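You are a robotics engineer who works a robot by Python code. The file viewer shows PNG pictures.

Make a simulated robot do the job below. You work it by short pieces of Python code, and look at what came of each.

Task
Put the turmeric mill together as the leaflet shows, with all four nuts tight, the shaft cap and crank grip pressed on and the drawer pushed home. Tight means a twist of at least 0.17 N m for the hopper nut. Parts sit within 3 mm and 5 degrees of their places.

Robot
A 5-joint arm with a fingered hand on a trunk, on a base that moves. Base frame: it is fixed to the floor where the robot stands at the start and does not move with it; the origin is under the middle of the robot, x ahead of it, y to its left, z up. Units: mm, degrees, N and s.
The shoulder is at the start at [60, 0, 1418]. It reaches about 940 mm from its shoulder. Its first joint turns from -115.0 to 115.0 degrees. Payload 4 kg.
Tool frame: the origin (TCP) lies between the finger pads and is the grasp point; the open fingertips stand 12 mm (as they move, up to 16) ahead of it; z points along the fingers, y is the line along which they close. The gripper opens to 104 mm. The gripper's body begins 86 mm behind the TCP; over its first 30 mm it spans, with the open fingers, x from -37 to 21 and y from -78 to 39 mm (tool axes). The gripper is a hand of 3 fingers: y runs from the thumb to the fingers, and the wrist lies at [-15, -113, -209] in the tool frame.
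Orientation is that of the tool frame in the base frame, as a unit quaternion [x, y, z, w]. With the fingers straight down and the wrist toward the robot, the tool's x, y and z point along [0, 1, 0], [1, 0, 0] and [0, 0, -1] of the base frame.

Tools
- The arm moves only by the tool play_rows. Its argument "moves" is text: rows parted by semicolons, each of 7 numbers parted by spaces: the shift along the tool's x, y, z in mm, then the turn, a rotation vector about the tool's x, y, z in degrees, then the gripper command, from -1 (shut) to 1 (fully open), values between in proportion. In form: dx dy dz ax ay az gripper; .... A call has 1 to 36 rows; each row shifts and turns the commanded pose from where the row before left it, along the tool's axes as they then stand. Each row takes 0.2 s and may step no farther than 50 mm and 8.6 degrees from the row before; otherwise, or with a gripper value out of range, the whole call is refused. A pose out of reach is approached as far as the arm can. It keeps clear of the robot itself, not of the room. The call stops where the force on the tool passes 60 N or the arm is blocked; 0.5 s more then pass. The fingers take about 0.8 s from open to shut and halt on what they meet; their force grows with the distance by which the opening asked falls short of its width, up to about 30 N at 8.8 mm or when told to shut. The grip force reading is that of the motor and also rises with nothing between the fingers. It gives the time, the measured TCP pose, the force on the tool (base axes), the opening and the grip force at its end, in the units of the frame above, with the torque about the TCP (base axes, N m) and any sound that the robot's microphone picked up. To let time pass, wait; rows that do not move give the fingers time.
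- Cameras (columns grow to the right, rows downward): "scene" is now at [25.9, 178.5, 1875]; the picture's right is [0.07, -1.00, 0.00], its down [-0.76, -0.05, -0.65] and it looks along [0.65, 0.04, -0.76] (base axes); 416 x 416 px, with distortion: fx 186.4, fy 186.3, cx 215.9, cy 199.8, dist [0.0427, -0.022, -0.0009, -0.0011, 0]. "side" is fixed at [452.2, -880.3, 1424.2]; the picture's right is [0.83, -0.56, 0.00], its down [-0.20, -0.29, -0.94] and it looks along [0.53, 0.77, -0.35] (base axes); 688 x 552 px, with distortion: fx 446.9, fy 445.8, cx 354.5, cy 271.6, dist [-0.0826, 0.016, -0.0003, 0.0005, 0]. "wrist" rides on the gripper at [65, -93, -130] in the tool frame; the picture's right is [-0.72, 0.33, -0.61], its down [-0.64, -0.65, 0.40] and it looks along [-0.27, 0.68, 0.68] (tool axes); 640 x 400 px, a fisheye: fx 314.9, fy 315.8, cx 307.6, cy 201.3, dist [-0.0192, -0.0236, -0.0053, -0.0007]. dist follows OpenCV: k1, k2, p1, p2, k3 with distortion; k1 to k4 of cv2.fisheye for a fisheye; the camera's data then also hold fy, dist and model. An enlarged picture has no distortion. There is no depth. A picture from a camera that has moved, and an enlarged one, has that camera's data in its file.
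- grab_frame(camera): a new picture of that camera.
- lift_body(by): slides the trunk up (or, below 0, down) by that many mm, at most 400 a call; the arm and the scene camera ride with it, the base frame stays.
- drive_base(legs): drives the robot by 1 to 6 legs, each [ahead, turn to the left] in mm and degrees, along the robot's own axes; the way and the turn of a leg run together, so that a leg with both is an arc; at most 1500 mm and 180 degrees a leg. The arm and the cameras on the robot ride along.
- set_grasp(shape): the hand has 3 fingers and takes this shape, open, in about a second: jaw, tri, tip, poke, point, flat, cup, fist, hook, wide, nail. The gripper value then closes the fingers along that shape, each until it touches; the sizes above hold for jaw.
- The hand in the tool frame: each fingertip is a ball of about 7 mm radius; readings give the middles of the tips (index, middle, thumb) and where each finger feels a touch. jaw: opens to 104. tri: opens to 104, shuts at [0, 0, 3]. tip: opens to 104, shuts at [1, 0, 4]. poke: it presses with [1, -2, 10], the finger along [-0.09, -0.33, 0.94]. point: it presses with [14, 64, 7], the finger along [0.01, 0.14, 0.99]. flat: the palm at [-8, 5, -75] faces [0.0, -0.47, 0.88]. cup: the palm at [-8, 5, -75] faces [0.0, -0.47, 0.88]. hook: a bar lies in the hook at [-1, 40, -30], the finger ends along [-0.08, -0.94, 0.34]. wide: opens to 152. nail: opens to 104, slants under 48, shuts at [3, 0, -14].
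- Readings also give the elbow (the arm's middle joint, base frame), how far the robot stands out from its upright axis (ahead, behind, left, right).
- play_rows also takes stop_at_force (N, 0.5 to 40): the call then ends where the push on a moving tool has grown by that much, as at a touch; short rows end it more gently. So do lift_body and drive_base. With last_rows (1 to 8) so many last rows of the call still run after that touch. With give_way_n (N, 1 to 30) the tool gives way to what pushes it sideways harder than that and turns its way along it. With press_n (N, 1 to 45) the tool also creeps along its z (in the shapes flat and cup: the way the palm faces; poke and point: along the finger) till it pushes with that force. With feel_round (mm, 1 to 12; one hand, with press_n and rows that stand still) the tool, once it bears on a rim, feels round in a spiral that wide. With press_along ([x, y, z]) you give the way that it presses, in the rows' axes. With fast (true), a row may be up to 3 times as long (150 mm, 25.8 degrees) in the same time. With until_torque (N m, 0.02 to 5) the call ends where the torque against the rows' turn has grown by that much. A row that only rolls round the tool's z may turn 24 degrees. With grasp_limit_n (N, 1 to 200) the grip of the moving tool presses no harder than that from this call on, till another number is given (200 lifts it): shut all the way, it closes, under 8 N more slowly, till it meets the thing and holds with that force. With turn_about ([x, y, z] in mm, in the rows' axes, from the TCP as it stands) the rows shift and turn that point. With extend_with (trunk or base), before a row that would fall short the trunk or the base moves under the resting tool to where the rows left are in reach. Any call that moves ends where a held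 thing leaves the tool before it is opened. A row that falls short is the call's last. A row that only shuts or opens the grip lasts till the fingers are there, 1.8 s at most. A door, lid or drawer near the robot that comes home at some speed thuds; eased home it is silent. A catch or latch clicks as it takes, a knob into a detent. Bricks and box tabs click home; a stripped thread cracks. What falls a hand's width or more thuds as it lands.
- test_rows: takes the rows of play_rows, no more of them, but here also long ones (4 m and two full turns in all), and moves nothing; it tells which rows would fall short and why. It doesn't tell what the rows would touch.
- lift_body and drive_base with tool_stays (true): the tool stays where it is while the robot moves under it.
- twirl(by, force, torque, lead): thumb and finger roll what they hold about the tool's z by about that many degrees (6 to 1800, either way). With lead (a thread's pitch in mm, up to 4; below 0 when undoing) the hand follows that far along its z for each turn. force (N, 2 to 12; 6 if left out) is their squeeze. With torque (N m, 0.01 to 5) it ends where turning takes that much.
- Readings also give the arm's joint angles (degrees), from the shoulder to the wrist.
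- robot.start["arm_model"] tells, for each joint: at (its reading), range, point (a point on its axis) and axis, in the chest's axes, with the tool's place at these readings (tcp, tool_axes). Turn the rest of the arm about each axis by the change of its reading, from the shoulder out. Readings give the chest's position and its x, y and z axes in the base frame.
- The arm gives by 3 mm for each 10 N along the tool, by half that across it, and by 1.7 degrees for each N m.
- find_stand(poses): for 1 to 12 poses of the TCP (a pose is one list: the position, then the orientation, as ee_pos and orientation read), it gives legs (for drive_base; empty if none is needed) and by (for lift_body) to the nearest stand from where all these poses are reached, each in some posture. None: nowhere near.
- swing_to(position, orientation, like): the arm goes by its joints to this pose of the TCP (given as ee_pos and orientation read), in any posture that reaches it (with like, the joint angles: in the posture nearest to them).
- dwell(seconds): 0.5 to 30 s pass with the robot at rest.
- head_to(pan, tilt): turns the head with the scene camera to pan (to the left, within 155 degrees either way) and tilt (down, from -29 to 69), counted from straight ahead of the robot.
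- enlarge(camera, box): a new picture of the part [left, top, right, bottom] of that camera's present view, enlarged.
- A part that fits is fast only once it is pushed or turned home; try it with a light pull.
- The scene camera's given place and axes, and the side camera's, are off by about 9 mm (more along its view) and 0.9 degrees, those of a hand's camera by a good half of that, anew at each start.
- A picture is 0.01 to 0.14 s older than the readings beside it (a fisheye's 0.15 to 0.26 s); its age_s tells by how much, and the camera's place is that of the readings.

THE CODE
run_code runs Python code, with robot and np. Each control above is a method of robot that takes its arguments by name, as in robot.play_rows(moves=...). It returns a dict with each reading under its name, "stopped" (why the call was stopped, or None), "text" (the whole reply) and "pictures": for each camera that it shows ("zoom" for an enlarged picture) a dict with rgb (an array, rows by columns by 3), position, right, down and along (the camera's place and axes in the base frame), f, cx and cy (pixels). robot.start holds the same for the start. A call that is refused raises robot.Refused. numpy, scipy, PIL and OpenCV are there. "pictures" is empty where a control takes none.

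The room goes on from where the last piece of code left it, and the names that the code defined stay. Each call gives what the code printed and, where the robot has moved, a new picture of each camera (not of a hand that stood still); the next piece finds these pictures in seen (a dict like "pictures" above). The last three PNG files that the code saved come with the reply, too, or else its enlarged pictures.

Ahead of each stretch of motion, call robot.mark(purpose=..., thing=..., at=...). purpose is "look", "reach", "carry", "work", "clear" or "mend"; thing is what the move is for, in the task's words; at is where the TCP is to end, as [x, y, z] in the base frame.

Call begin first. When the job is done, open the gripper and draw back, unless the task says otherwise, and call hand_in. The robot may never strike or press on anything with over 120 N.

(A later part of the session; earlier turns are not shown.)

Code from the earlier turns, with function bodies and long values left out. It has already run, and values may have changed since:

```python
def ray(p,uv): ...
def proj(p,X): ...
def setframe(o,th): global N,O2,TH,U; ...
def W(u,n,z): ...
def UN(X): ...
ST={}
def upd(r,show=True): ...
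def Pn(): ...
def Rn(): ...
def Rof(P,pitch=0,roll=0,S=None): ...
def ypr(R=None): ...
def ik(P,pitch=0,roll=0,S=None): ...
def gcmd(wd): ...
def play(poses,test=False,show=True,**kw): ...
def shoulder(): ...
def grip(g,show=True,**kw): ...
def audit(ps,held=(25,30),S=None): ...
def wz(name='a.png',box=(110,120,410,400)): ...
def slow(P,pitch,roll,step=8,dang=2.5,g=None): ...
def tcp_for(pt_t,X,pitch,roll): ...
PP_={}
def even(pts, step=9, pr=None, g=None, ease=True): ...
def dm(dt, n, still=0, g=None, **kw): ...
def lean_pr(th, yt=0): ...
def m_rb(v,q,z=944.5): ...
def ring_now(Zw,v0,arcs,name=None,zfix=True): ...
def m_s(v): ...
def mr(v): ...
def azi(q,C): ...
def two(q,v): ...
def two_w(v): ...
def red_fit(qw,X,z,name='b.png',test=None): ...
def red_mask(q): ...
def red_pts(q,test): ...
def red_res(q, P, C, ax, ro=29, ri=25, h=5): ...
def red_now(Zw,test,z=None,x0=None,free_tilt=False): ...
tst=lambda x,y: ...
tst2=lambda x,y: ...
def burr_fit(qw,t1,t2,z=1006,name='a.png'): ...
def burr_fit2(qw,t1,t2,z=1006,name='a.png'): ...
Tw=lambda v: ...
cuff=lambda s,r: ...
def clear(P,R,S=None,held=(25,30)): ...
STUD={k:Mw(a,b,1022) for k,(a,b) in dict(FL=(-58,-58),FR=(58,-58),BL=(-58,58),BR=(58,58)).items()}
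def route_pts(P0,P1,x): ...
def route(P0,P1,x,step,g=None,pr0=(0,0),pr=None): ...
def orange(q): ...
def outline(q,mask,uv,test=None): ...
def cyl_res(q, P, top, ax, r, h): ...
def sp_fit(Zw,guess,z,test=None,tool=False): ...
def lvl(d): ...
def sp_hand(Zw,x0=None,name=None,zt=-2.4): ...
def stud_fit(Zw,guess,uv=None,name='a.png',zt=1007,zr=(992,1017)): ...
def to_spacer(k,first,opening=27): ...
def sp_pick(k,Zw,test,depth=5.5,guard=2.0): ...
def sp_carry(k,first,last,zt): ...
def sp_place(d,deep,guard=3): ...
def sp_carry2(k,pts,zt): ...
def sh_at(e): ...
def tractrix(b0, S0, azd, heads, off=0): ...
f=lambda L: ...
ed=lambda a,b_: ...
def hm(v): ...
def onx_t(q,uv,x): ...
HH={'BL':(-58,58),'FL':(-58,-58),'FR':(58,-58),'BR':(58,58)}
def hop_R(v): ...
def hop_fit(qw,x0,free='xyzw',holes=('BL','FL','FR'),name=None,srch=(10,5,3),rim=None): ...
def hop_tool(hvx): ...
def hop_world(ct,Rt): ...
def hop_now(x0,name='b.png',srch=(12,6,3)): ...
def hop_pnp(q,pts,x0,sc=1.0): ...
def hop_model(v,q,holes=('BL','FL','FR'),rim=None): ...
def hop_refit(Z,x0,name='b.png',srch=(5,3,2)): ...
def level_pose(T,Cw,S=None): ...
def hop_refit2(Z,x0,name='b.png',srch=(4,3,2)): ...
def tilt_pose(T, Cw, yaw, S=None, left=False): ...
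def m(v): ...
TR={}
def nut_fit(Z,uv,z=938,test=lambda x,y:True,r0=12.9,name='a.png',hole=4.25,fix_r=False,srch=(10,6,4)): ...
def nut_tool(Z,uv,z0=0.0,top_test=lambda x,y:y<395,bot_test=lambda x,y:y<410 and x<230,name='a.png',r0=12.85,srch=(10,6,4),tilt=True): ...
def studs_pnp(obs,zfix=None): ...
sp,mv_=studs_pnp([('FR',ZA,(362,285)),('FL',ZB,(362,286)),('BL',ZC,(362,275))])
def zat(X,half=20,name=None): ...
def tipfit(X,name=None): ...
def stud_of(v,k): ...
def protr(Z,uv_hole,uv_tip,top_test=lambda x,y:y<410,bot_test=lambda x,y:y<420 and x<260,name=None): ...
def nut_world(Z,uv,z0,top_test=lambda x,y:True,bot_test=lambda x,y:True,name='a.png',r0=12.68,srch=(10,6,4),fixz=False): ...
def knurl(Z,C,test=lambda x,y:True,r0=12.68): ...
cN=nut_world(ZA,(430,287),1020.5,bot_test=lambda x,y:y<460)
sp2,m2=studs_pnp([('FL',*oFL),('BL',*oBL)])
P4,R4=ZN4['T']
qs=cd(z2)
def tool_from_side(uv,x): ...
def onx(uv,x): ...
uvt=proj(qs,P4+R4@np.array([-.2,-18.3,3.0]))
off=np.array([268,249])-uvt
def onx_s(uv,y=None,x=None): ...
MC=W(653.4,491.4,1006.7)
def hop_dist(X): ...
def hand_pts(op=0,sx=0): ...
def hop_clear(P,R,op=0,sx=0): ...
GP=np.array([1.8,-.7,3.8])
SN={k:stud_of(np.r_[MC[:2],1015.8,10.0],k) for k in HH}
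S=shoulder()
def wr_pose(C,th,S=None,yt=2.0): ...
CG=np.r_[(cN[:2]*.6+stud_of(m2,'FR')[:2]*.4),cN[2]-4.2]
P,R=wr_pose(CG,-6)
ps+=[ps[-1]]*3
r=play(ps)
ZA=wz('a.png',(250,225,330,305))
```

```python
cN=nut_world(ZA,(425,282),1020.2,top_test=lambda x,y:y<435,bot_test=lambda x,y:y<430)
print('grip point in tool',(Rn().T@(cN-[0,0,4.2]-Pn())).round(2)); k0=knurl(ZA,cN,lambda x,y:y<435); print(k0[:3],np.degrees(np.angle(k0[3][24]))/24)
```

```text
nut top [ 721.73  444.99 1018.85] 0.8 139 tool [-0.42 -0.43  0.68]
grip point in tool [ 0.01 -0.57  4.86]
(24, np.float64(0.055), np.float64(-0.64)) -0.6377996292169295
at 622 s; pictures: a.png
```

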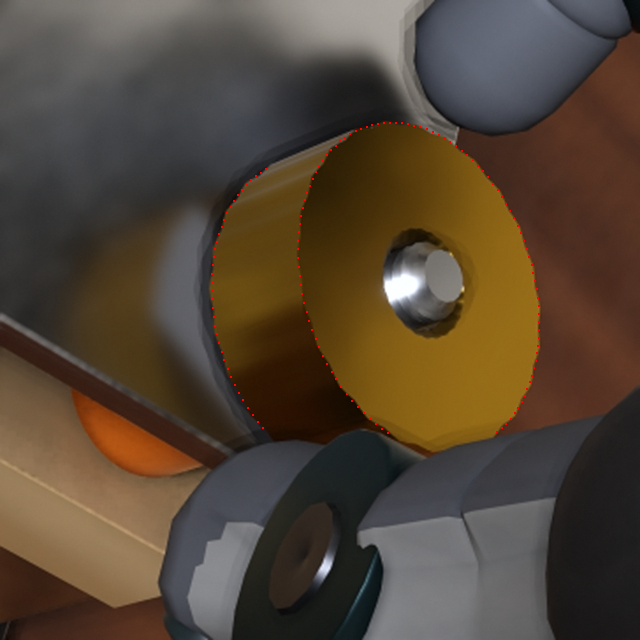

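```python
r=upd(robot.play_rows(moves='0 0 0.8 0 0 0 %.3f; 0 0 0 0 0 0 -1; 0 0 0 0 0 0 -1; 0 0 0 0 0 0 -1; 0 0 0 0 0 0 -1'%ST['g'],grasp_limit_n=25)); ST['g']=-1
print(r['fingertips'],r.get('touch'),r.get('mean force'),r['torque'])
ZA=wz('a.png',(250,225,330,305))
```

```text
t624 P [1207.   -85.  1018.6] UN [ 721.63  444.93 1018.6 ] ypr [33.8   2.16 -9.31] F [-1.2 -1.6 -0.4] w 20.3 g 24.6 stop None
[[2.9, 15.5, 3.0], [-8.6, -3.0, -56.3], [1.2, -16.9, 3.8]] [[1.9, 11.2, 3.0], None, [1.4, -13.7, 2.8]] [-1.11, -1.31, -0.17] [0.02, 0.06, -0.07]
at 624 s; pictures: scene, wrist, side, a.png
```

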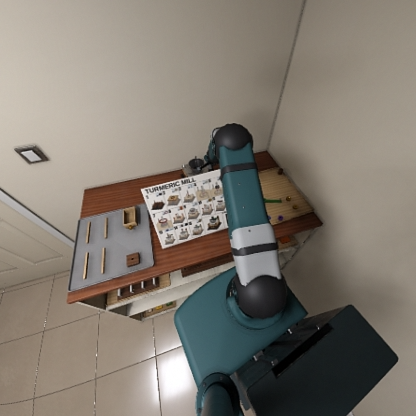

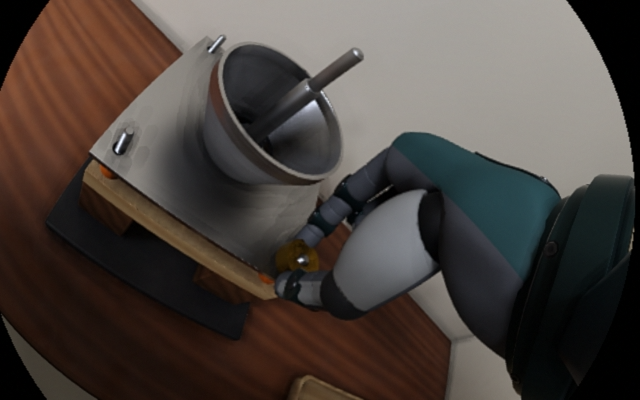

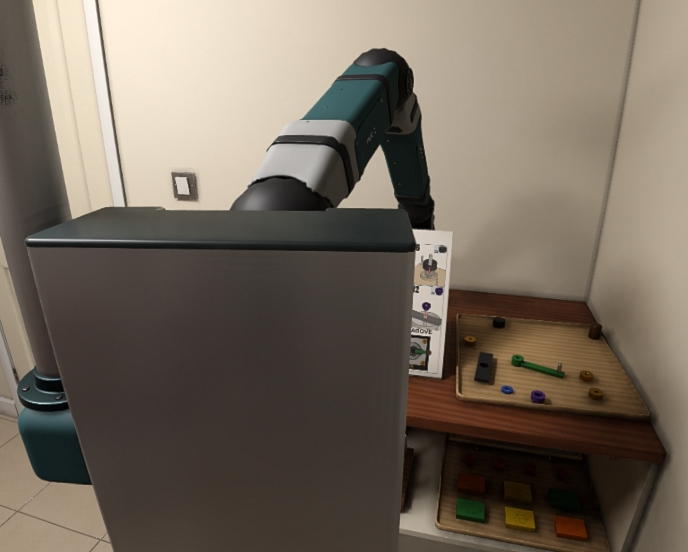

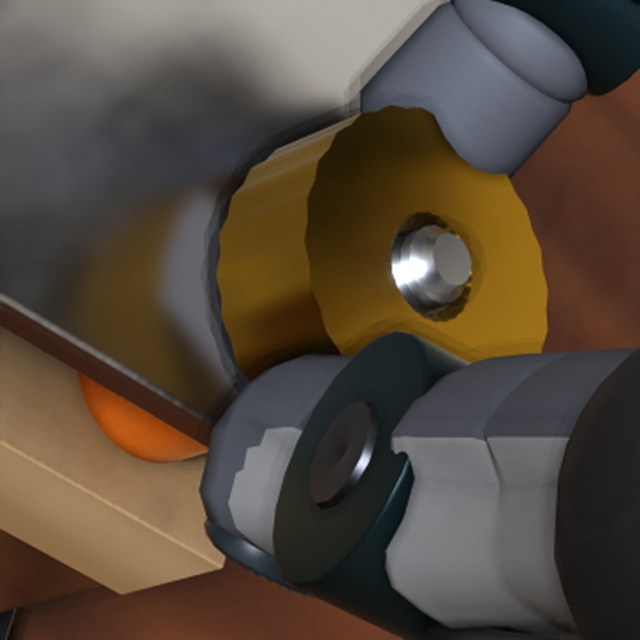

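```python
cN=nut_world(ZA,(433,267),1019,top_test=lambda x,y:y<320 and not(x>420 and y<185),bot_test=lambda x,y:y<370,name=None)
TT=lambda x,y:y<320 and not(x>420 and y<185)
k0=knurl(ZA,cN,TT); print(k0[:3],np.degrees(np.angle(k0[3][24]))/24)
GP=np.array([0.,-0.3,3.0]); CG=Pn()+Rn()@GP
def stroke(ths,g=-1,**kw):
    ps=[(*wr_pose(CG,t),g) for t in ths]; r=play(ps,**kw)
    print('torque',r['torque'],'mean F',r.get('mean force'),'tips',r['fingertips'],'touch',r.get('touch'),r.get('heard'),'lean %.1f'%np.degrees(np.arcsin(Rn()[2,0]))); return r
r=stroke(list(np.arange(-5,4.1,1.0))+[4,4],until_torque=0.27)
ZA=wz('a.png',(250,225,330,305))
```

```text
nut top [ 721.28  444.96 1019.41] 0.82 86 tool [ 0.26  0.06 -0.84]
(24, np.float64(0.06), np.float64(0.12)) 0.11887038427159481
t627 P [1207.1  -85.2 1018.7] UN [ 721.84  444.87 1018.7 ] ypr [32.96  2.23  6.19] F [-2.8 -0.9 -0.6] w 19.6 g 24.7 stop None
torque [-0.05, 0.02, 0.08] mean F [-2.74, -0.98, -0.06] tips [[1.9, 13.6, 3.4], [-9.3, -2.5, -59.6], [-1.0, -18.0, 2.9]] touch [[2.0, 11.6, 3.5], None, [-1.7, -13.1, 3.0]] None lean 3.9
at 627 s; pictures: scene, wrist, side, a.png
```

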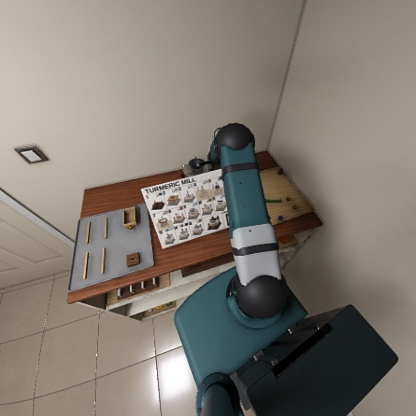

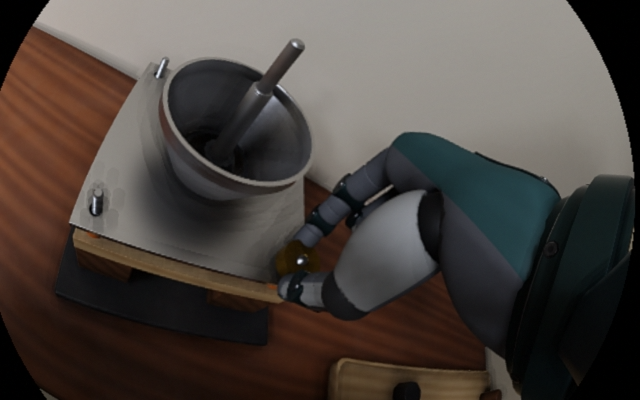

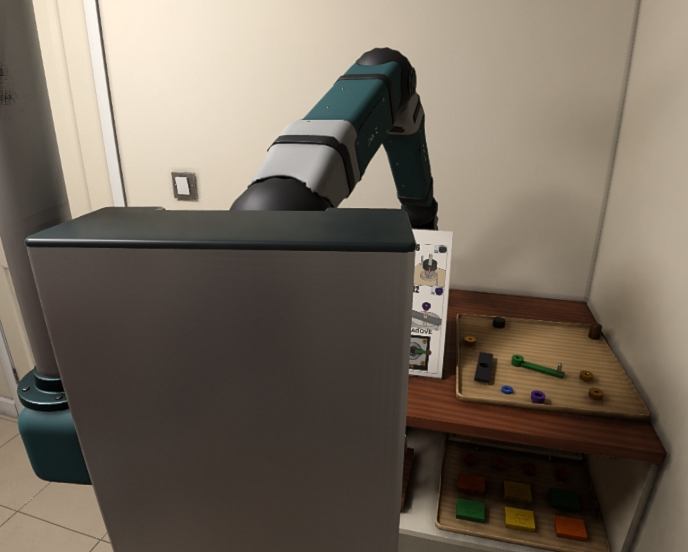

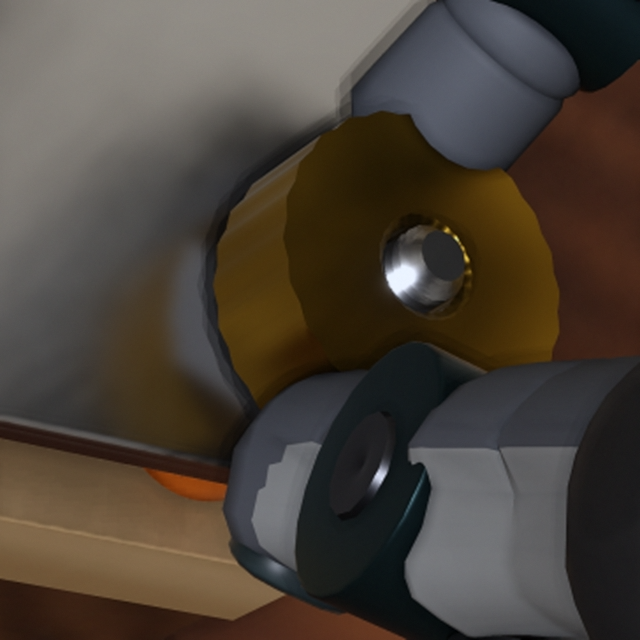

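```python
TT=lambda x,y:y<330 and not(x>400 and y<185)
def kn(Z,uv=(430,265)):
    c=nut_world(Z,uv,1019,top_test=TT,bot_test=lambda x,y:y<380,name=None); k=knurl(Z,c,TT); print('knurl',k[:2],'phase %.1f'%(np.degrees(np.angle(k[3][24]))/24)); return c
kn(ZA)
r=stroke(list(np.arange(5,13.1,1.0))+[13,13],until_torque=0.14)
ZA=wz('a.png',(250,225,330,305)); kn(ZA)
```

```text
nut top [ 721.32  444.9  1019.35] 0.99 83 tool [ 0.56 -0.07 -0.62]
knurl (24, np.float64(0.056)) phase -1.3
t629 P [1207.   -84.6 1017.8] UN [ 721.32  445.19 1017.8 ] ypr [32.22  3.81 19.86] F [-1.3 -2.6 -0.5] w 18.1 g 25.1 stop None
torque [-0.05, -0.01, 0.17] mean F [-2.58, -1.95, -0.1] tips [[0.4, 15.4, 3.2], [-9.3, -2.5, -59.6], [3.8, -17.4, 3.6]] touch [[0.5, 11.3, 3.1], None, [3.0, -12.6, 3.2]] None lean 12.8
nut top [ 720.44  445.53 1018.55] 0.89 72 tool [ 1.09 -0.03 -0.52]
knurl (24, np.float64(0.056)) phase -7.1
at 629 s; pictures: scene, wrist, side, a.png
```

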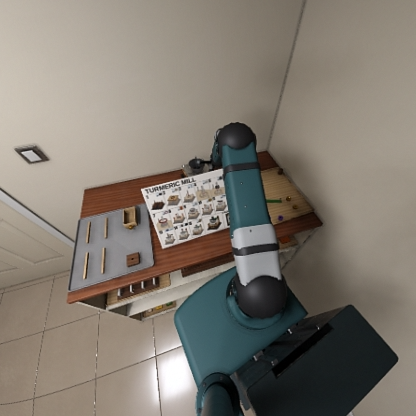

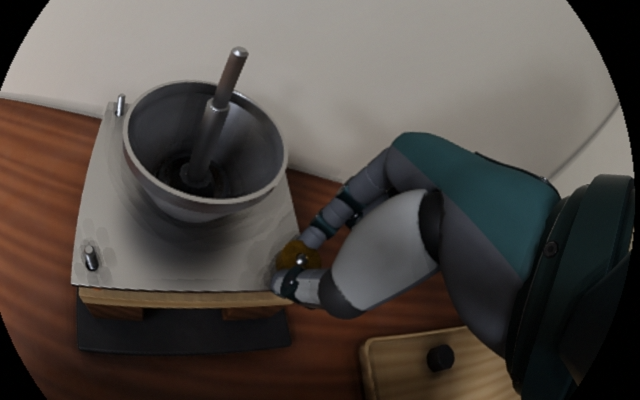

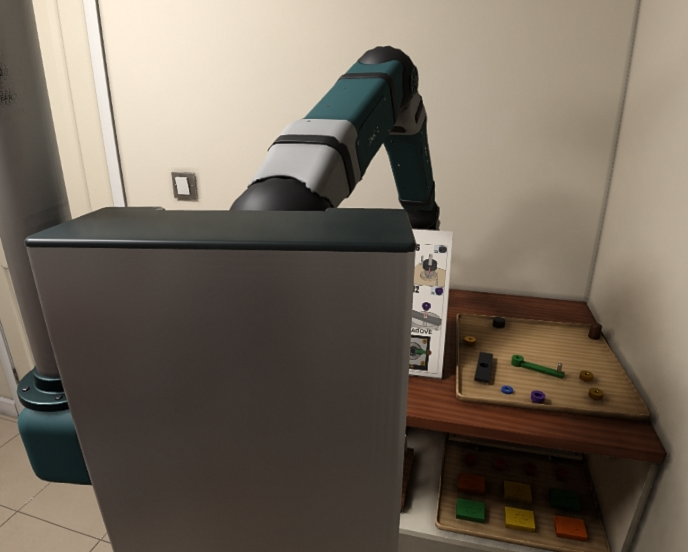

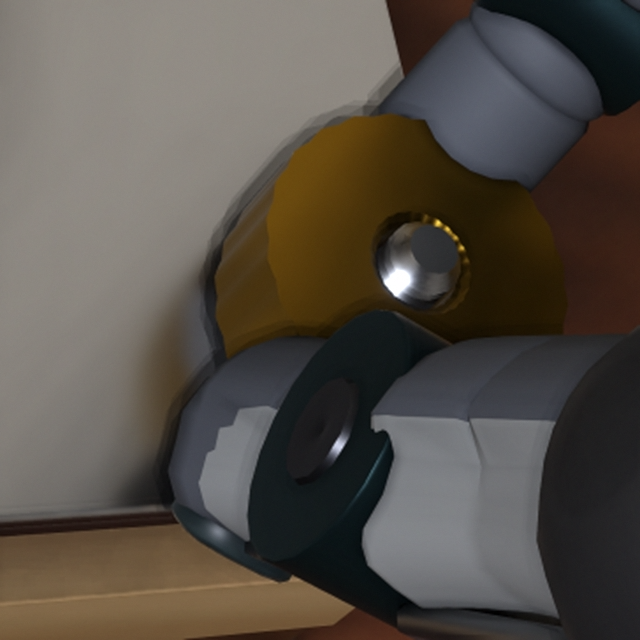

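```python
r=upd(robot.dwell(seconds=1.0)); print(r['text'][:520])
print(clear(Pn(),Rn(),None,(0,0)))
for th,yt in ((13,2),(15,2),(16,0),(18,-1),(20,-3)):
    P,R=wr_pose(CG,th,yt=yt); print(th,yt,clear(P,R,None,(0,0)),np.degrees(np.arctan2(-R[:,1]@U,R[:,1]@N)).round(1))
```

```text
t630 P [1207.2  -85.  1017.8] UN [ 721.76  445.08 1017.8 ] ypr [32.32  3.67 19.96] F [-2.3 -2.6  0.2] w 18.3 g 24.6 stop None
time_s: 630.4
ee_pos: [1207.2, -85.0, 1017.8]
orientation: [0.593, 0.797, 0.08, -0.08]
wrist_force: [-2.3, -2.6, 0.2]
mean force: [-2.75, -2.13, -0.11]
torque: [0.03, 0.04, 0.1]
width: 18.3
grasp_force: 24.6
shape: tip
fingertips: [[0.8, 15.1, 2.2], [-9.3, -2.5, -59.6], [3.8, -17.4, 3.6]]
touch: [[1.4, 10.2, 3.7], -, [3.4, -13.1, 2.8]]
joint angles: [20.8, 55.0, 0.0, 85.9, 0.0, -1.6, 19.9]
elbow: [896.1, -313.1, 1467.9]
trunk travel left (down, up): [-815.0, 175.0]
robot x, y, heading: [605.7, -518.8, 52.9]
stands 
(5.1, 'wrist')
13 2 (4.4, 'wrist') -24.9
15 2 (0.4, 'wrist') -27.2
16 0 (5.3, 'wrist') -29.2
18 -1 (4.1, 'wrist') -32.0
20 -3 (5.6, 'wrist') -35.4
at 630 s; pictures: scene, wrist, side
```

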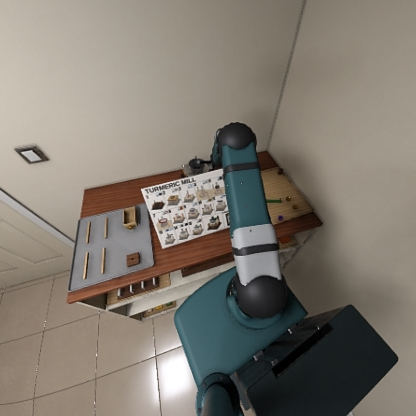

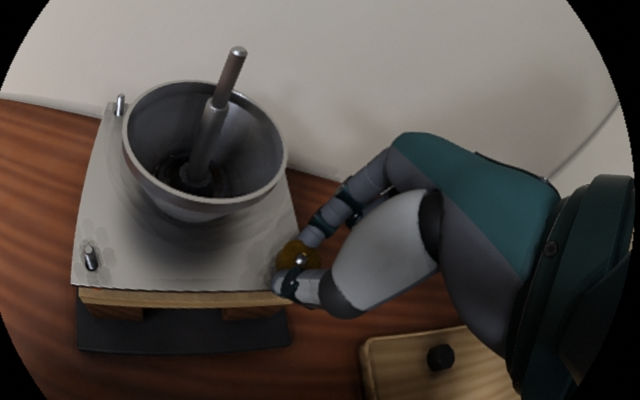

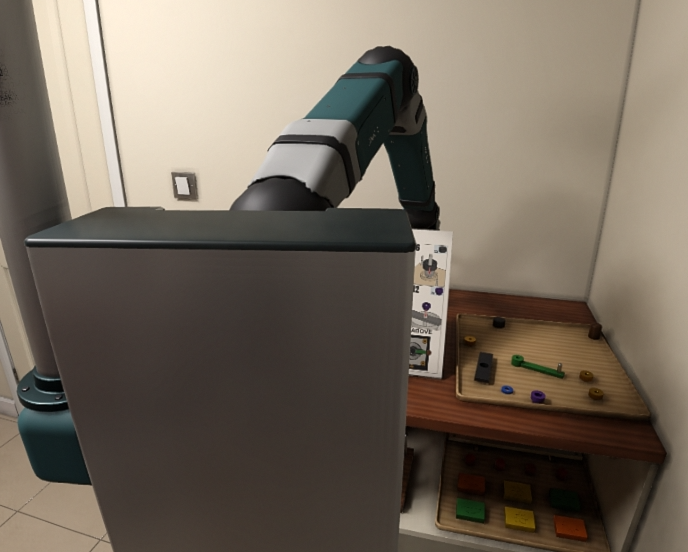

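```python
r=robot.grab_frame(camera='wrist'); print([k for k in r]); print(r['text'][:300])
r=robot.test_rows(moves='0 0 0 0 0 0 -1'); print([k for k in r])
T=[]
for i in range(6):
    r=robot.dwell(seconds=0.5); T.append(r['torque']+r['wrist_force'])
T=np.array(T); print(T,T.mean(0).round(3),T.std(0).round(3),r['time_s'])
upd(r)
```

```text
['stopped', 'text', 'taken', 'pictures']
taken
['stopped', 'text', 'every row is in reach', 'fingertips at the last pose, as now bent (base frame)', 'pictures']
[[-0.03 -0.03  0.11 -3.7  -2.3   0.4 ]
 [-0.02 -0.01  0.11 -3.9  -1.2  -0.5 ]
 [-0.04  0.02  0.08 -4.3  -0.3   0.6 ]
 [-0.02  0.    0.06 -4.5  -0.4  -0.4 ]
 [-0.01  0.    0.06 -4.3  -0.2   0.6 ]
 [-0.03  0.01  0.07 -3.   -0.5   0.  ]] [-0.03 -0.    0.08 -3.95 -0.82  0.12] [0.01 0.02 0.02 0.5  0.74 0.45] 633.5
t634 P [1207.1  -84.8 1017.8] UN [ 721.54  445.13 1017.8 ] ypr [32.32  3.67 19.96] F [-3.  -0.5  0. ] w 18.3 g 24.9 stop None
at 633 s; pictures: scene, wrist, side
```

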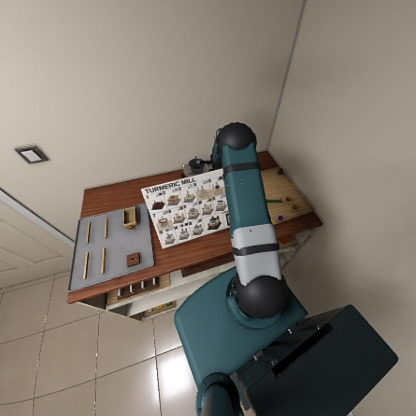

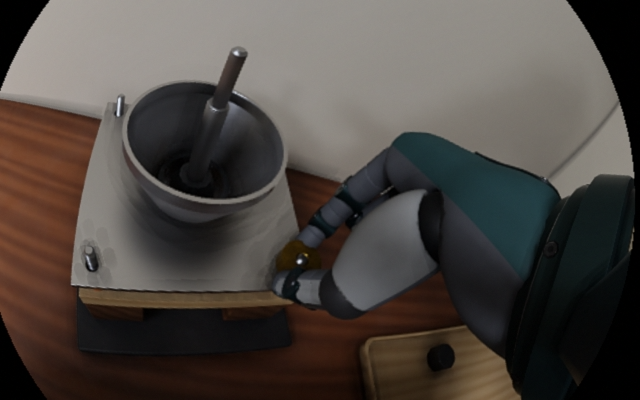

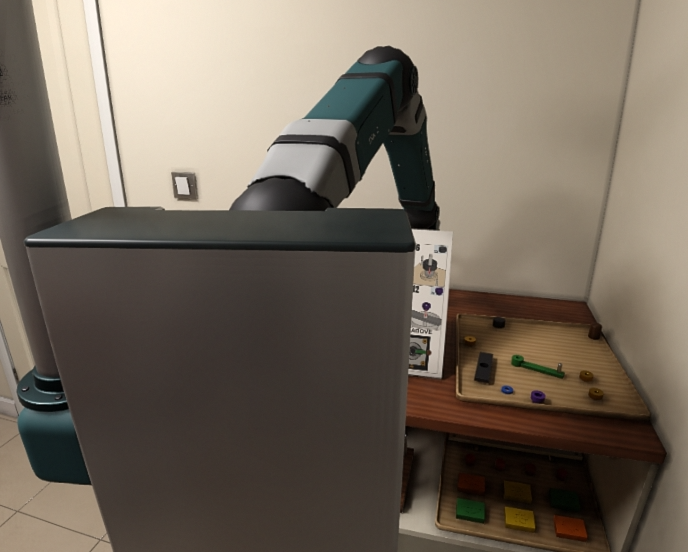

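```python
ZA=wz(None,(250,225,330,305)); c=kn(ZA)
GP=np.array([0.3,-0.3,3.2]); CG=W(721.3,445.0,1015.3)
YT=0.5
def stroke(ths,g=-1,**kw):
    ps=[(*wr_pose(CG,t,yt=YT),g) for t in ths]; r=play(ps,**kw)
    print('torque',r['torque'],'mean F',r.get('mean force'),'tips',r['fingertips'],'touch',r.get('touch'),r.get('heard'),'lean %.1f'%np.degrees(np.arcsin(Rn()[2,0]))); return r
go=gcmd(33)
r=grip(go,show=False)
r=stroke([11.5,9,6,3,0,-3,-5,-6,-6,-6],g=go)
ZA=wz('a.png',(250,225,330,305)); c=kn(ZA); print((Rn().T@(c-[0,0,3.8]-Pn())).round(2))
```

```text
nut top [ 720.6   445.48 1018.76] 1.0 74 tool [ 1.19 -0.05 -0.71]
knurl (24, np.float64(0.058)) phase -6.5
tips [[0.3, 24.3, 3.9], [-8.5, -4.5, -49.2], [0.4, -25.1, 2.3]] touch None
t637 P [1206.8  -85.  1020. ] UN [ 721.49  444.78 1020.  ] ypr [33.71  1.24 -9.36] F [-0.2 -0.8  0.2] w 35.4 g 0.1 stop None
torque [0.01, 0.02, -0.01] mean F [0.11, 0.25, -0.36] tips [[0.3, 24.3, 3.9], [-8.1, -3.7, -48.4], [0.4, -25.1, 2.3]] touch None None lean -5.8
nut top [ 721.64  445.47 1019.26] 0.8 84 tool [-0.07  0.68  0.77]
knurl (24, np.float64(0.061)) phase -5.8
[0.31 0.62 4.55]
at 637 s; pictures: scene, wrist, side, a.png
```

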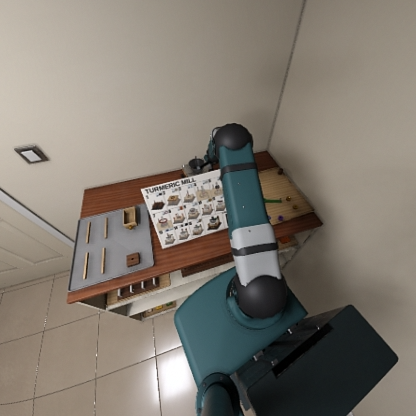

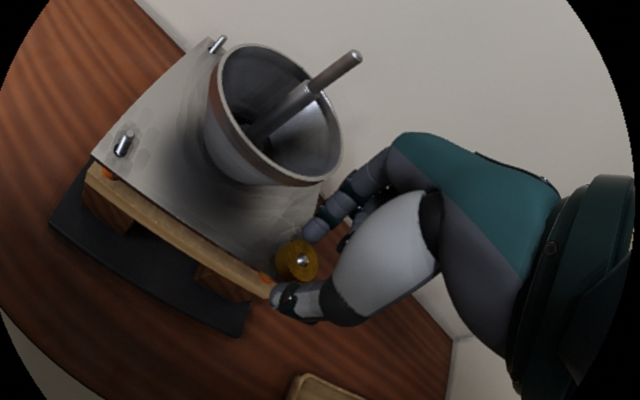

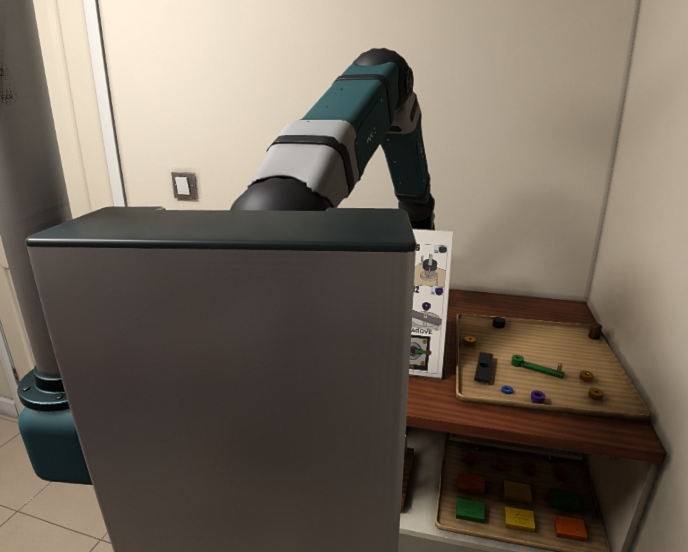

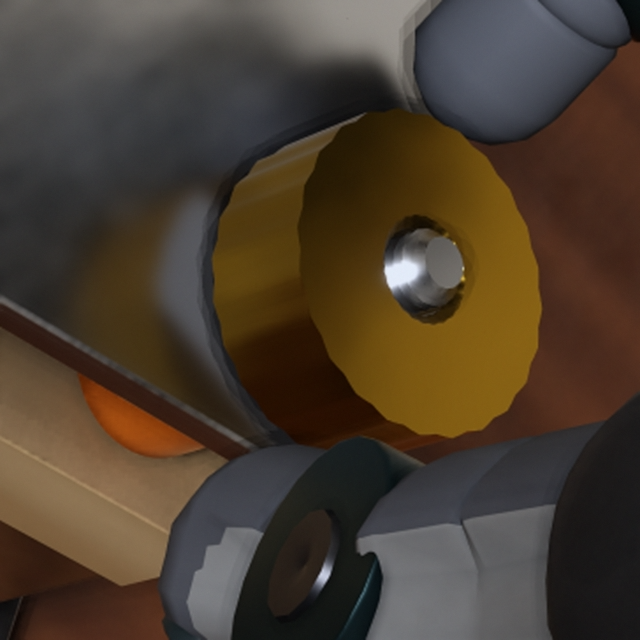

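```python
r=upd(robot.play_rows(moves='0 0.8 1.2 0 0 0 %.3f; 0 0 0 0 0 0 -1'%ST['g'],grasp_limit_n=30)); ST['g']=-1
print(r['fingertips'],r.get('touch'),r['torque'])
CG=Pn()+Rn()@GP
r=stroke([-5,-3,-1,1,3,5,7,9,11,13,14],until_torque=0.22); print(r['stopped'])
ZA=wz('a.png',(250,225,330,305)); c=kn(ZA)
```

```text
t639 P [1206.   -83.6 1019.6] UN [ 719.91  445.09 1019.6 ] ypr [33.71  1.24 -9.36] F [ 0.1 -0.3 -0.1] w 19.1 g 30.7 stop None
[[0.9, 15.5, 2.9], [-8.2, -3.3, -52.9], [-1.6, -16.4, 1.5]] [[-0.1, 12.1, 2.5], None, [-0.6, -13.6, 2.2]] [-0.03, -0.02, 0.05]
t641 P [1207.9  -86.2 1018.5] UN [ 723.12  444.82 1018.5 ] ypr [32.22  2.42 21.93] F [ 2.9 -7.6  0.1] w 18.4 g 30.4 stop None
torque [0.0, -0.03, 0.22] mean F None tips [[-0.1, 15.1, 2.9], [-7.9, -2.8, -59.5], [-5.5, -15.9, 1.8]] touch [[-0.8, 10.7, 3.8], None, [-2.9, -12.2, 1.9]] None lean 13.7
None
nut top [741.27 470.35 977.05] 0.49 14 tool [-14.74  30.69  39.25]
knurl (17, np.float64(0.091)) phase 4.5
at 641 s; pictures: scene, wrist, side, a.png
```

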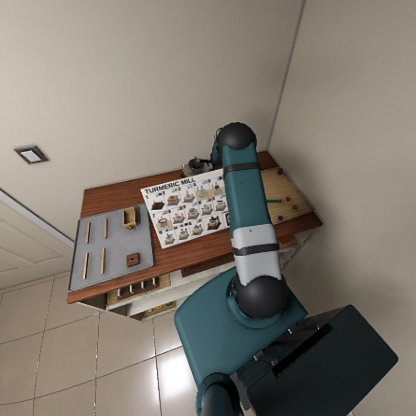

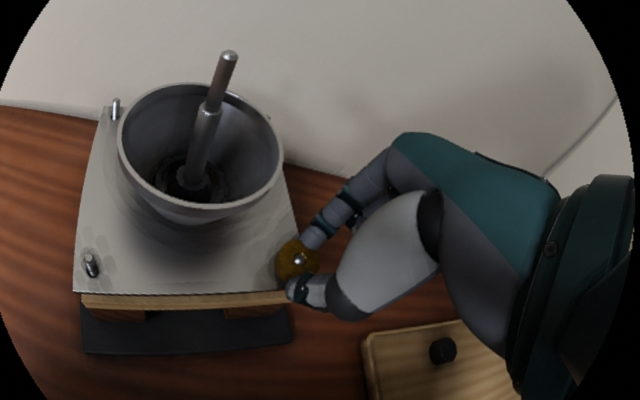

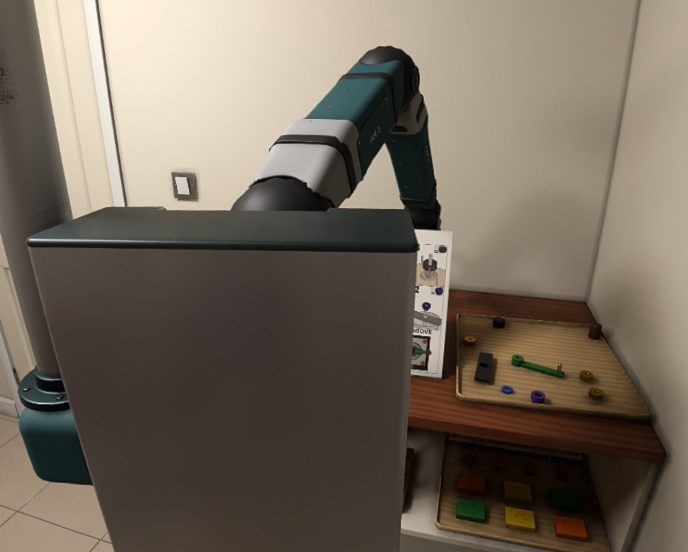

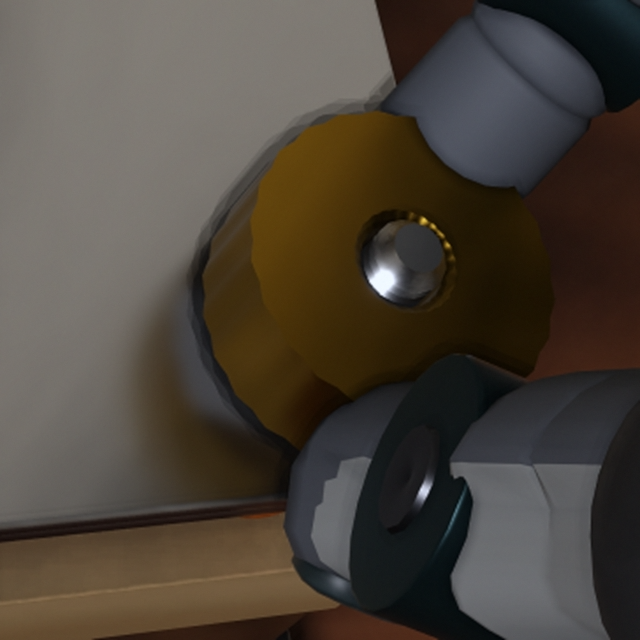

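```python
TT=lambda x,y:y<345 and not(x>400 and y<195)
c=kn(ZA,(408,262))
W0=robot.grab_frame(camera='wrist')['pictures']['wrist']
oFL=tipfit(sp['FL'],'b.png'); oBL=tipfit(sp['BL'],'c.png')
sp2,m2=studs_pnp([('FL',*oFL),('BL',*oBL),('FR',ZA,(421,246))])
```

```text
nut top [ 721.58  445.8  1018.12] 0.87 76 tool [1.67 0.2  0.8 ]
knurl (24, np.float64(0.057)) phase 6.7
mill [ 653.66  492.04 1022.8 ] 9.76 [-0.05  0.01  0.03 -0.03  0.01  0.02 -0.13]
at 641 s; pictures: b.png, c.png
```

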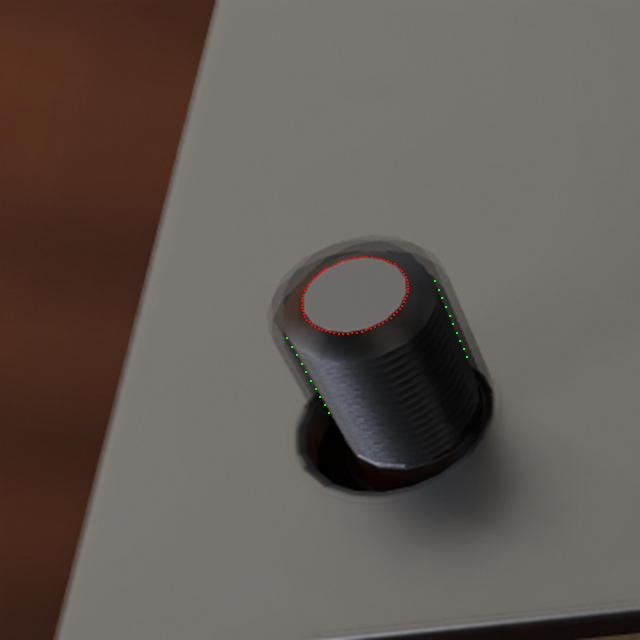

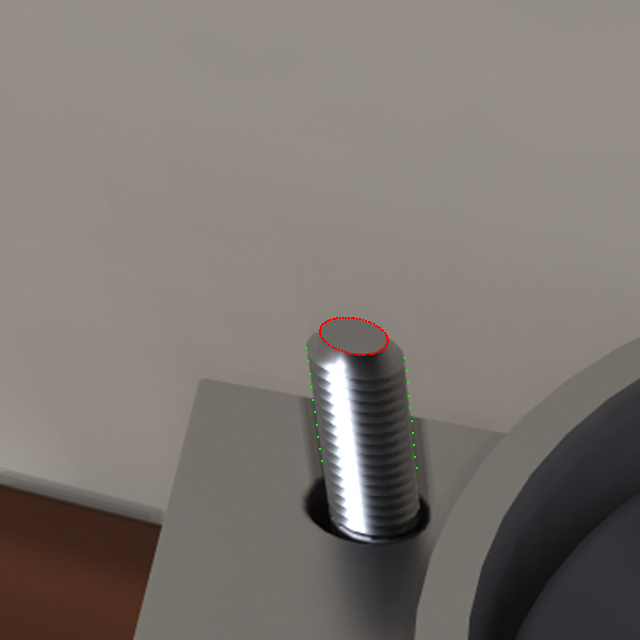

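```python
robot.mark(purpose='clear',thing='brass nut',at=[float(a) for a in Pn()+[0,0,30]])
r=grip(gcmd(36),show=False)
robot.mark(purpose='reach',thing='brass nut',at=[float(a) for a in np.r_[PP_['nut2'][:2],937]])
P0=Pn(); y=ypr(); Pn2=np.r_[PP_['nut2'][:2],962]
ps=even([P0+[0,0,22],W(750,446,1068),W(865,443,1075),W(1000,355,1040),W(1082,215,998),Pn2+[0,0,12]+N*3,Pn2],step=28,pr=[(1.5,14),(0,4),(0,0),(0,0),(0,0),(0,0),(0,0)],g=[gcmd(36),gcmd(40),gcmd(40)])
ps+=[ps[-1]]*4
print([hop_clear(p[0],p[1],5)[0] for p in ps[:6]])
if audit(ps,(0,0)):
    r=play(ps); print(r['fingertips'])
    ZN=wz('a.png',(240,240,310,310))
```

```text
tips [[-0.2, 25.0, 4.3], [-8.8, -4.3, -49.1], [-1.1, -26.0, 3.1]] touch None
[28.9, 26.0, 33.4, 53.9, 80.3, 107.2]
rows 27 leaflet gap 16 wrist at [ 722.81  445.22 1025.27] D 516..601 wall 51
t648 P [1253.1 -530.4  960.2] UN [1087.76  187.15  960.2 ] ypr [-6.8   0.07  0.41] F [ 0.8  0.  -0.6] w 40.0 g 0.1 stop None
[[0.3, 28.1, 3.3], [-9.3, -3.4, -47.4], [1.1, -26.9, 3.0]]
at 649 s; pictures: scene, wrist, side, a.png
```

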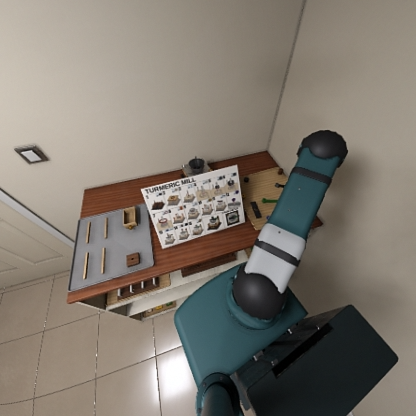

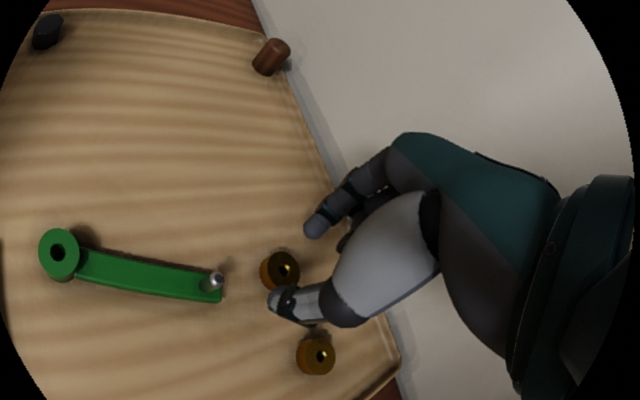

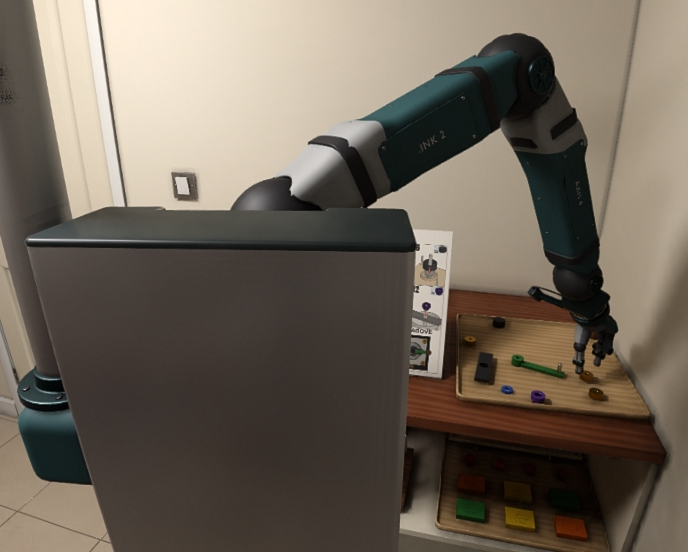

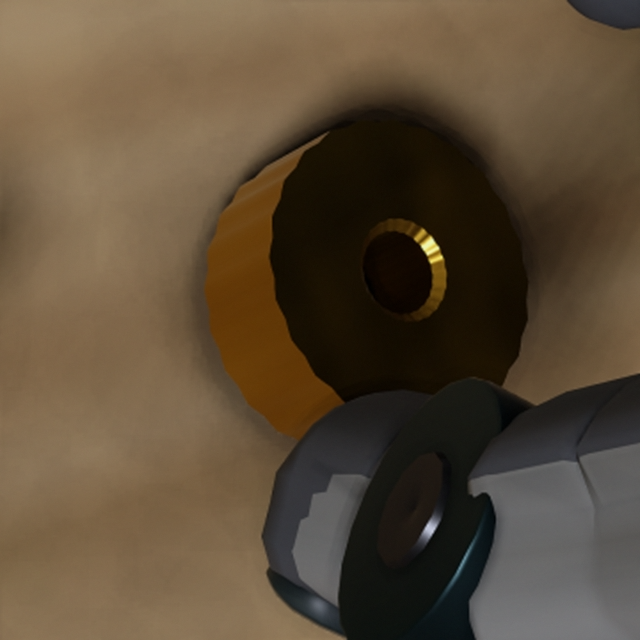

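```python
c=nut_world(ZN,(405,270),938,top_test=lambda x,y:y<375,bot_test=lambda x,y:y<420)
c2=nut_world(ZN,(405,270),938,top_test=lambda x,y:y<375,bot_test=lambda x,y:y<420,fixz=True,name=None)
TR['crank2']=wz(None,(30,150,240,360)); TR['grip']=wz(None,(240,25,304,89)); TR['cap']=wz(None,(18,2,78,62))
cm=(c+c2)/2; t=Rn().T@(cm-Pn()); print(t)
r=dm((t[0]-0.6,t[1]+0.3,t[2]-0.3),4,still=3,g=gcmd(36),stop_at_force=3)
ZN2=wz('b.png',(255,220,335,300))
c=nut_world(ZN2,(375,320),938,top_test=lambda x,y:y<470,bot_test=lambda x,y:y<480,name='b.png')
```

```text
nut top [1088.73  186.53  938.92] 0.82 116 tool [-1.2   0.28 21.27]
nut top [1089.39  186.64  938.  ] 0.95 112 tool [-1.56  0.85 22.19]
[-1.38  0.56 21.73]
t650 P [1252.2 -533.7  939.9] UN [1089.66  184.3   939.9 ] ypr [-7.15  0.15  0.29] F [ 0.2 -0.3  0.5] w 35.1 g 0.2 stop None
tips [[-0.1, 24.5, 3.6], [-9.3, -3.4, -47.4], [-0.7, -26.6, 3.0]] touch None None
nut top [1088.73  185.16  939.57] 0.84 131 tool [ 1.26 -0.12  0.33]
at 650 s; pictures: scene, wrist, side, a.png, b.png
```

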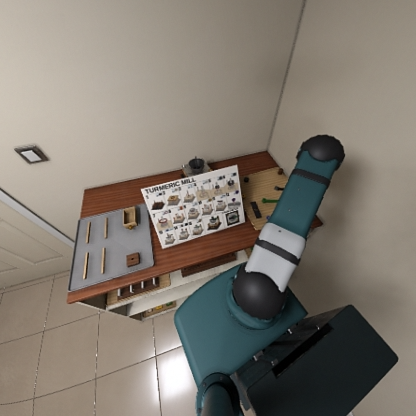

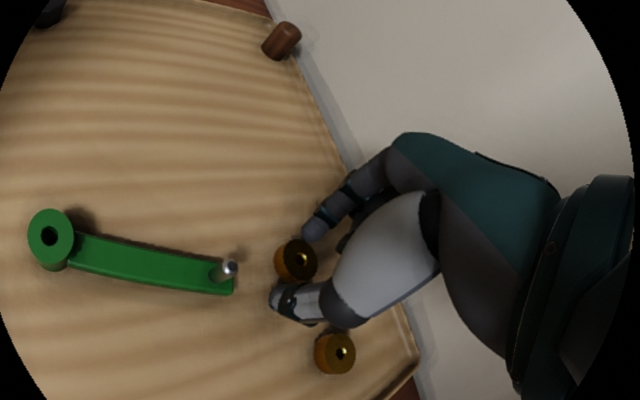

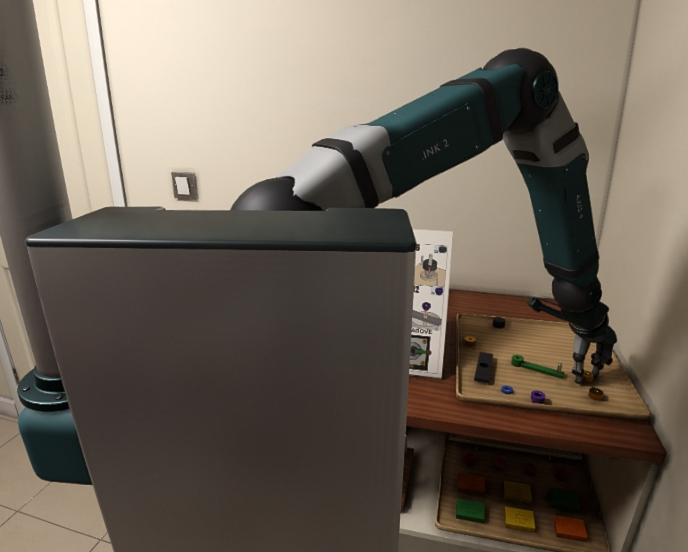

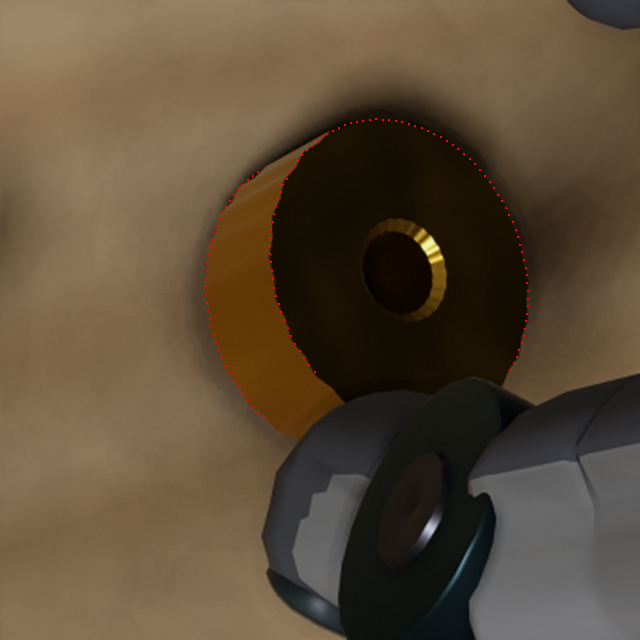

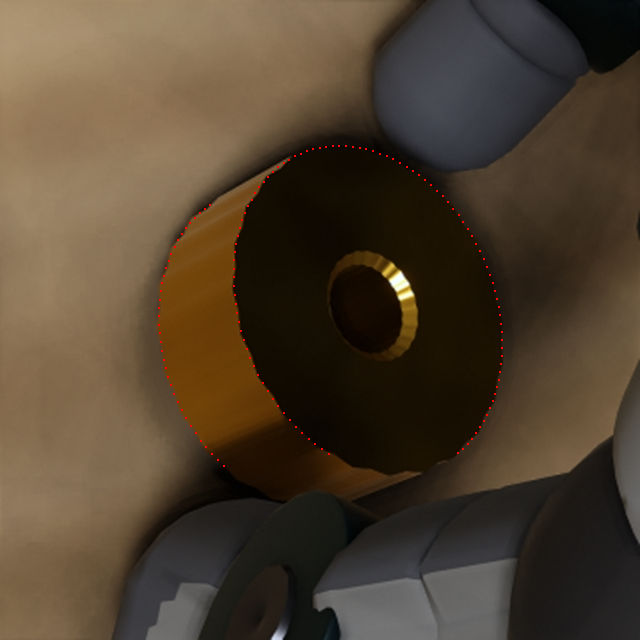

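```python
r=upd(robot.play_rows(moves='0.6 0 0.7 0 0 0 %.3f; 0 0 0 0 0 0 -1'%ST['g'],grasp_limit_n=5.5)); ST['g']=-1; print(r['fingertips'],r.get('touch'))
robot.mark(purpose='carry',thing='brass nut',at=[float(a) for a in np.r_[STUD['BL'][:2],1022]])
if r.get('touch') is not None:
    R=Rn(); mv='; '.join('%.3f %.3f %.3f 0 0 0 -1'%tuple(R.T@np.array([0,0,d])) for d in (3,6,8,9,9))
    r=upd(robot.play_rows(moves=mv)); print(r['fingertips'],r.get('touch'))
ZN4=wz('a.png',(255,220,335,300)); nt=nut_tool(ZN4,(374,295),r0=12.68)
```

```text
t652 P [1251.2 -533.1  938.5] UN [1088.55  183.94  938.5 ] ypr [-7.   -0.01  0.27] F [-0.8  0.4 -0.5] w 22.4 g 5.6 stop None
[[-0.5, 16.0, 4.4], [-9.9, -4.5, -48.4], [0.5, -19.5, 3.6]] [[-0.8, 10.9, 3.6], None, [0.1, -13.9, 2.3]]
t653 P [1252.1 -533.   973.2] UN [1089.07  184.69  973.2 ] ypr [-7.   -0.01  0.27] F [-0.7  0.  -1.4] w 20.6 g 5.6 stop None
[[1.4, 16.8, 4.4], [-9.3, -3.4, -58.2], [0.4, -19.3, 3.5]] [[-0.6, 12.5, 3.7], None, [2.5, -13.9, 2.7]]
top [0.06 2.47 2.23] tilt [2.  0.1] bottom [ 0.09  1.99 15.72] 0.89 45
at 653 s; pictures: scene, wrist, side, a.png
```

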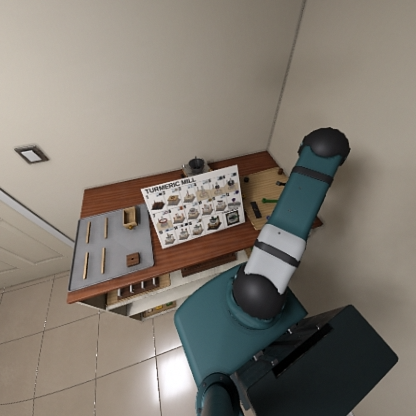

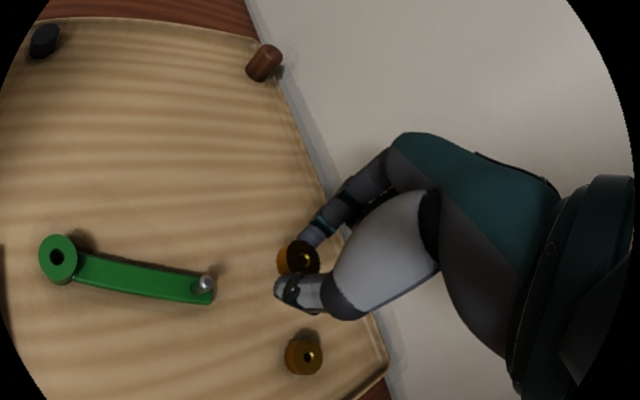

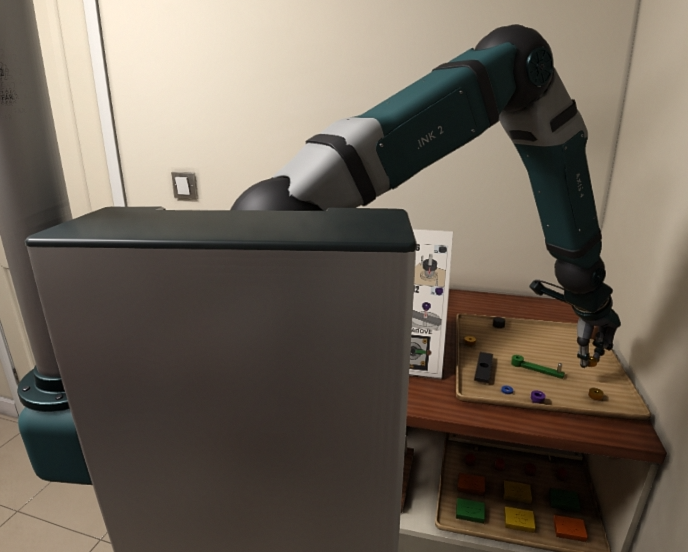

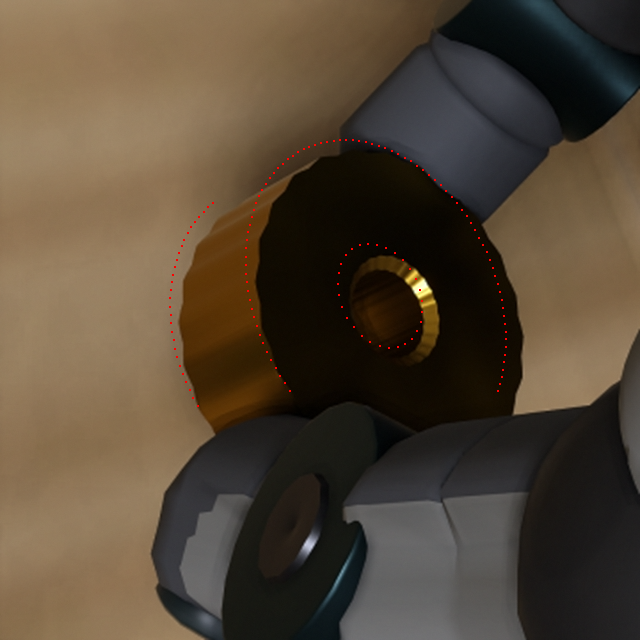

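```python
nt=nut_tool(ZN4,(395,310),r0=12.68,name='b.png')
nb=nt[0]+nt[1]*13.5
Pt=tcp_for(nb,stud_of(np.r_[MC[:2],1040,10.0],'BL'),0,0); print(UN(Pt))
if abs(nt[0][0]-.3)<2.5:
    ps=even([W(1080,225,1005),W(995,365,1050),W(865,460,1100),W(740,510,1130),W(640,532,1132),np.r_[Pt[:2],1108]+U*4,np.r_[Pt[:2],1080],Pt],step=22)
    print(min(hop_clear(p[0],p[1],0)[0] for p in ps), min(hop_dist((p[0]+p[1]@nb)[None])[0] for p in ps))
    ok=audit(ps,(15,15))
```

```text
top [-0.04  0.09 -0.74] tilt [ 0.9 -0.1] bottom [-0.06 -0.13 12.76] 0.99 129
[ 586.14  538.57 1052.76]
15.7 36.02438661763951
rows 36 leaflet gap 61 cam at [ 965.21  389.57 1062.08] D 515..664 wall -6
at 653 s; pictures: b.png
```

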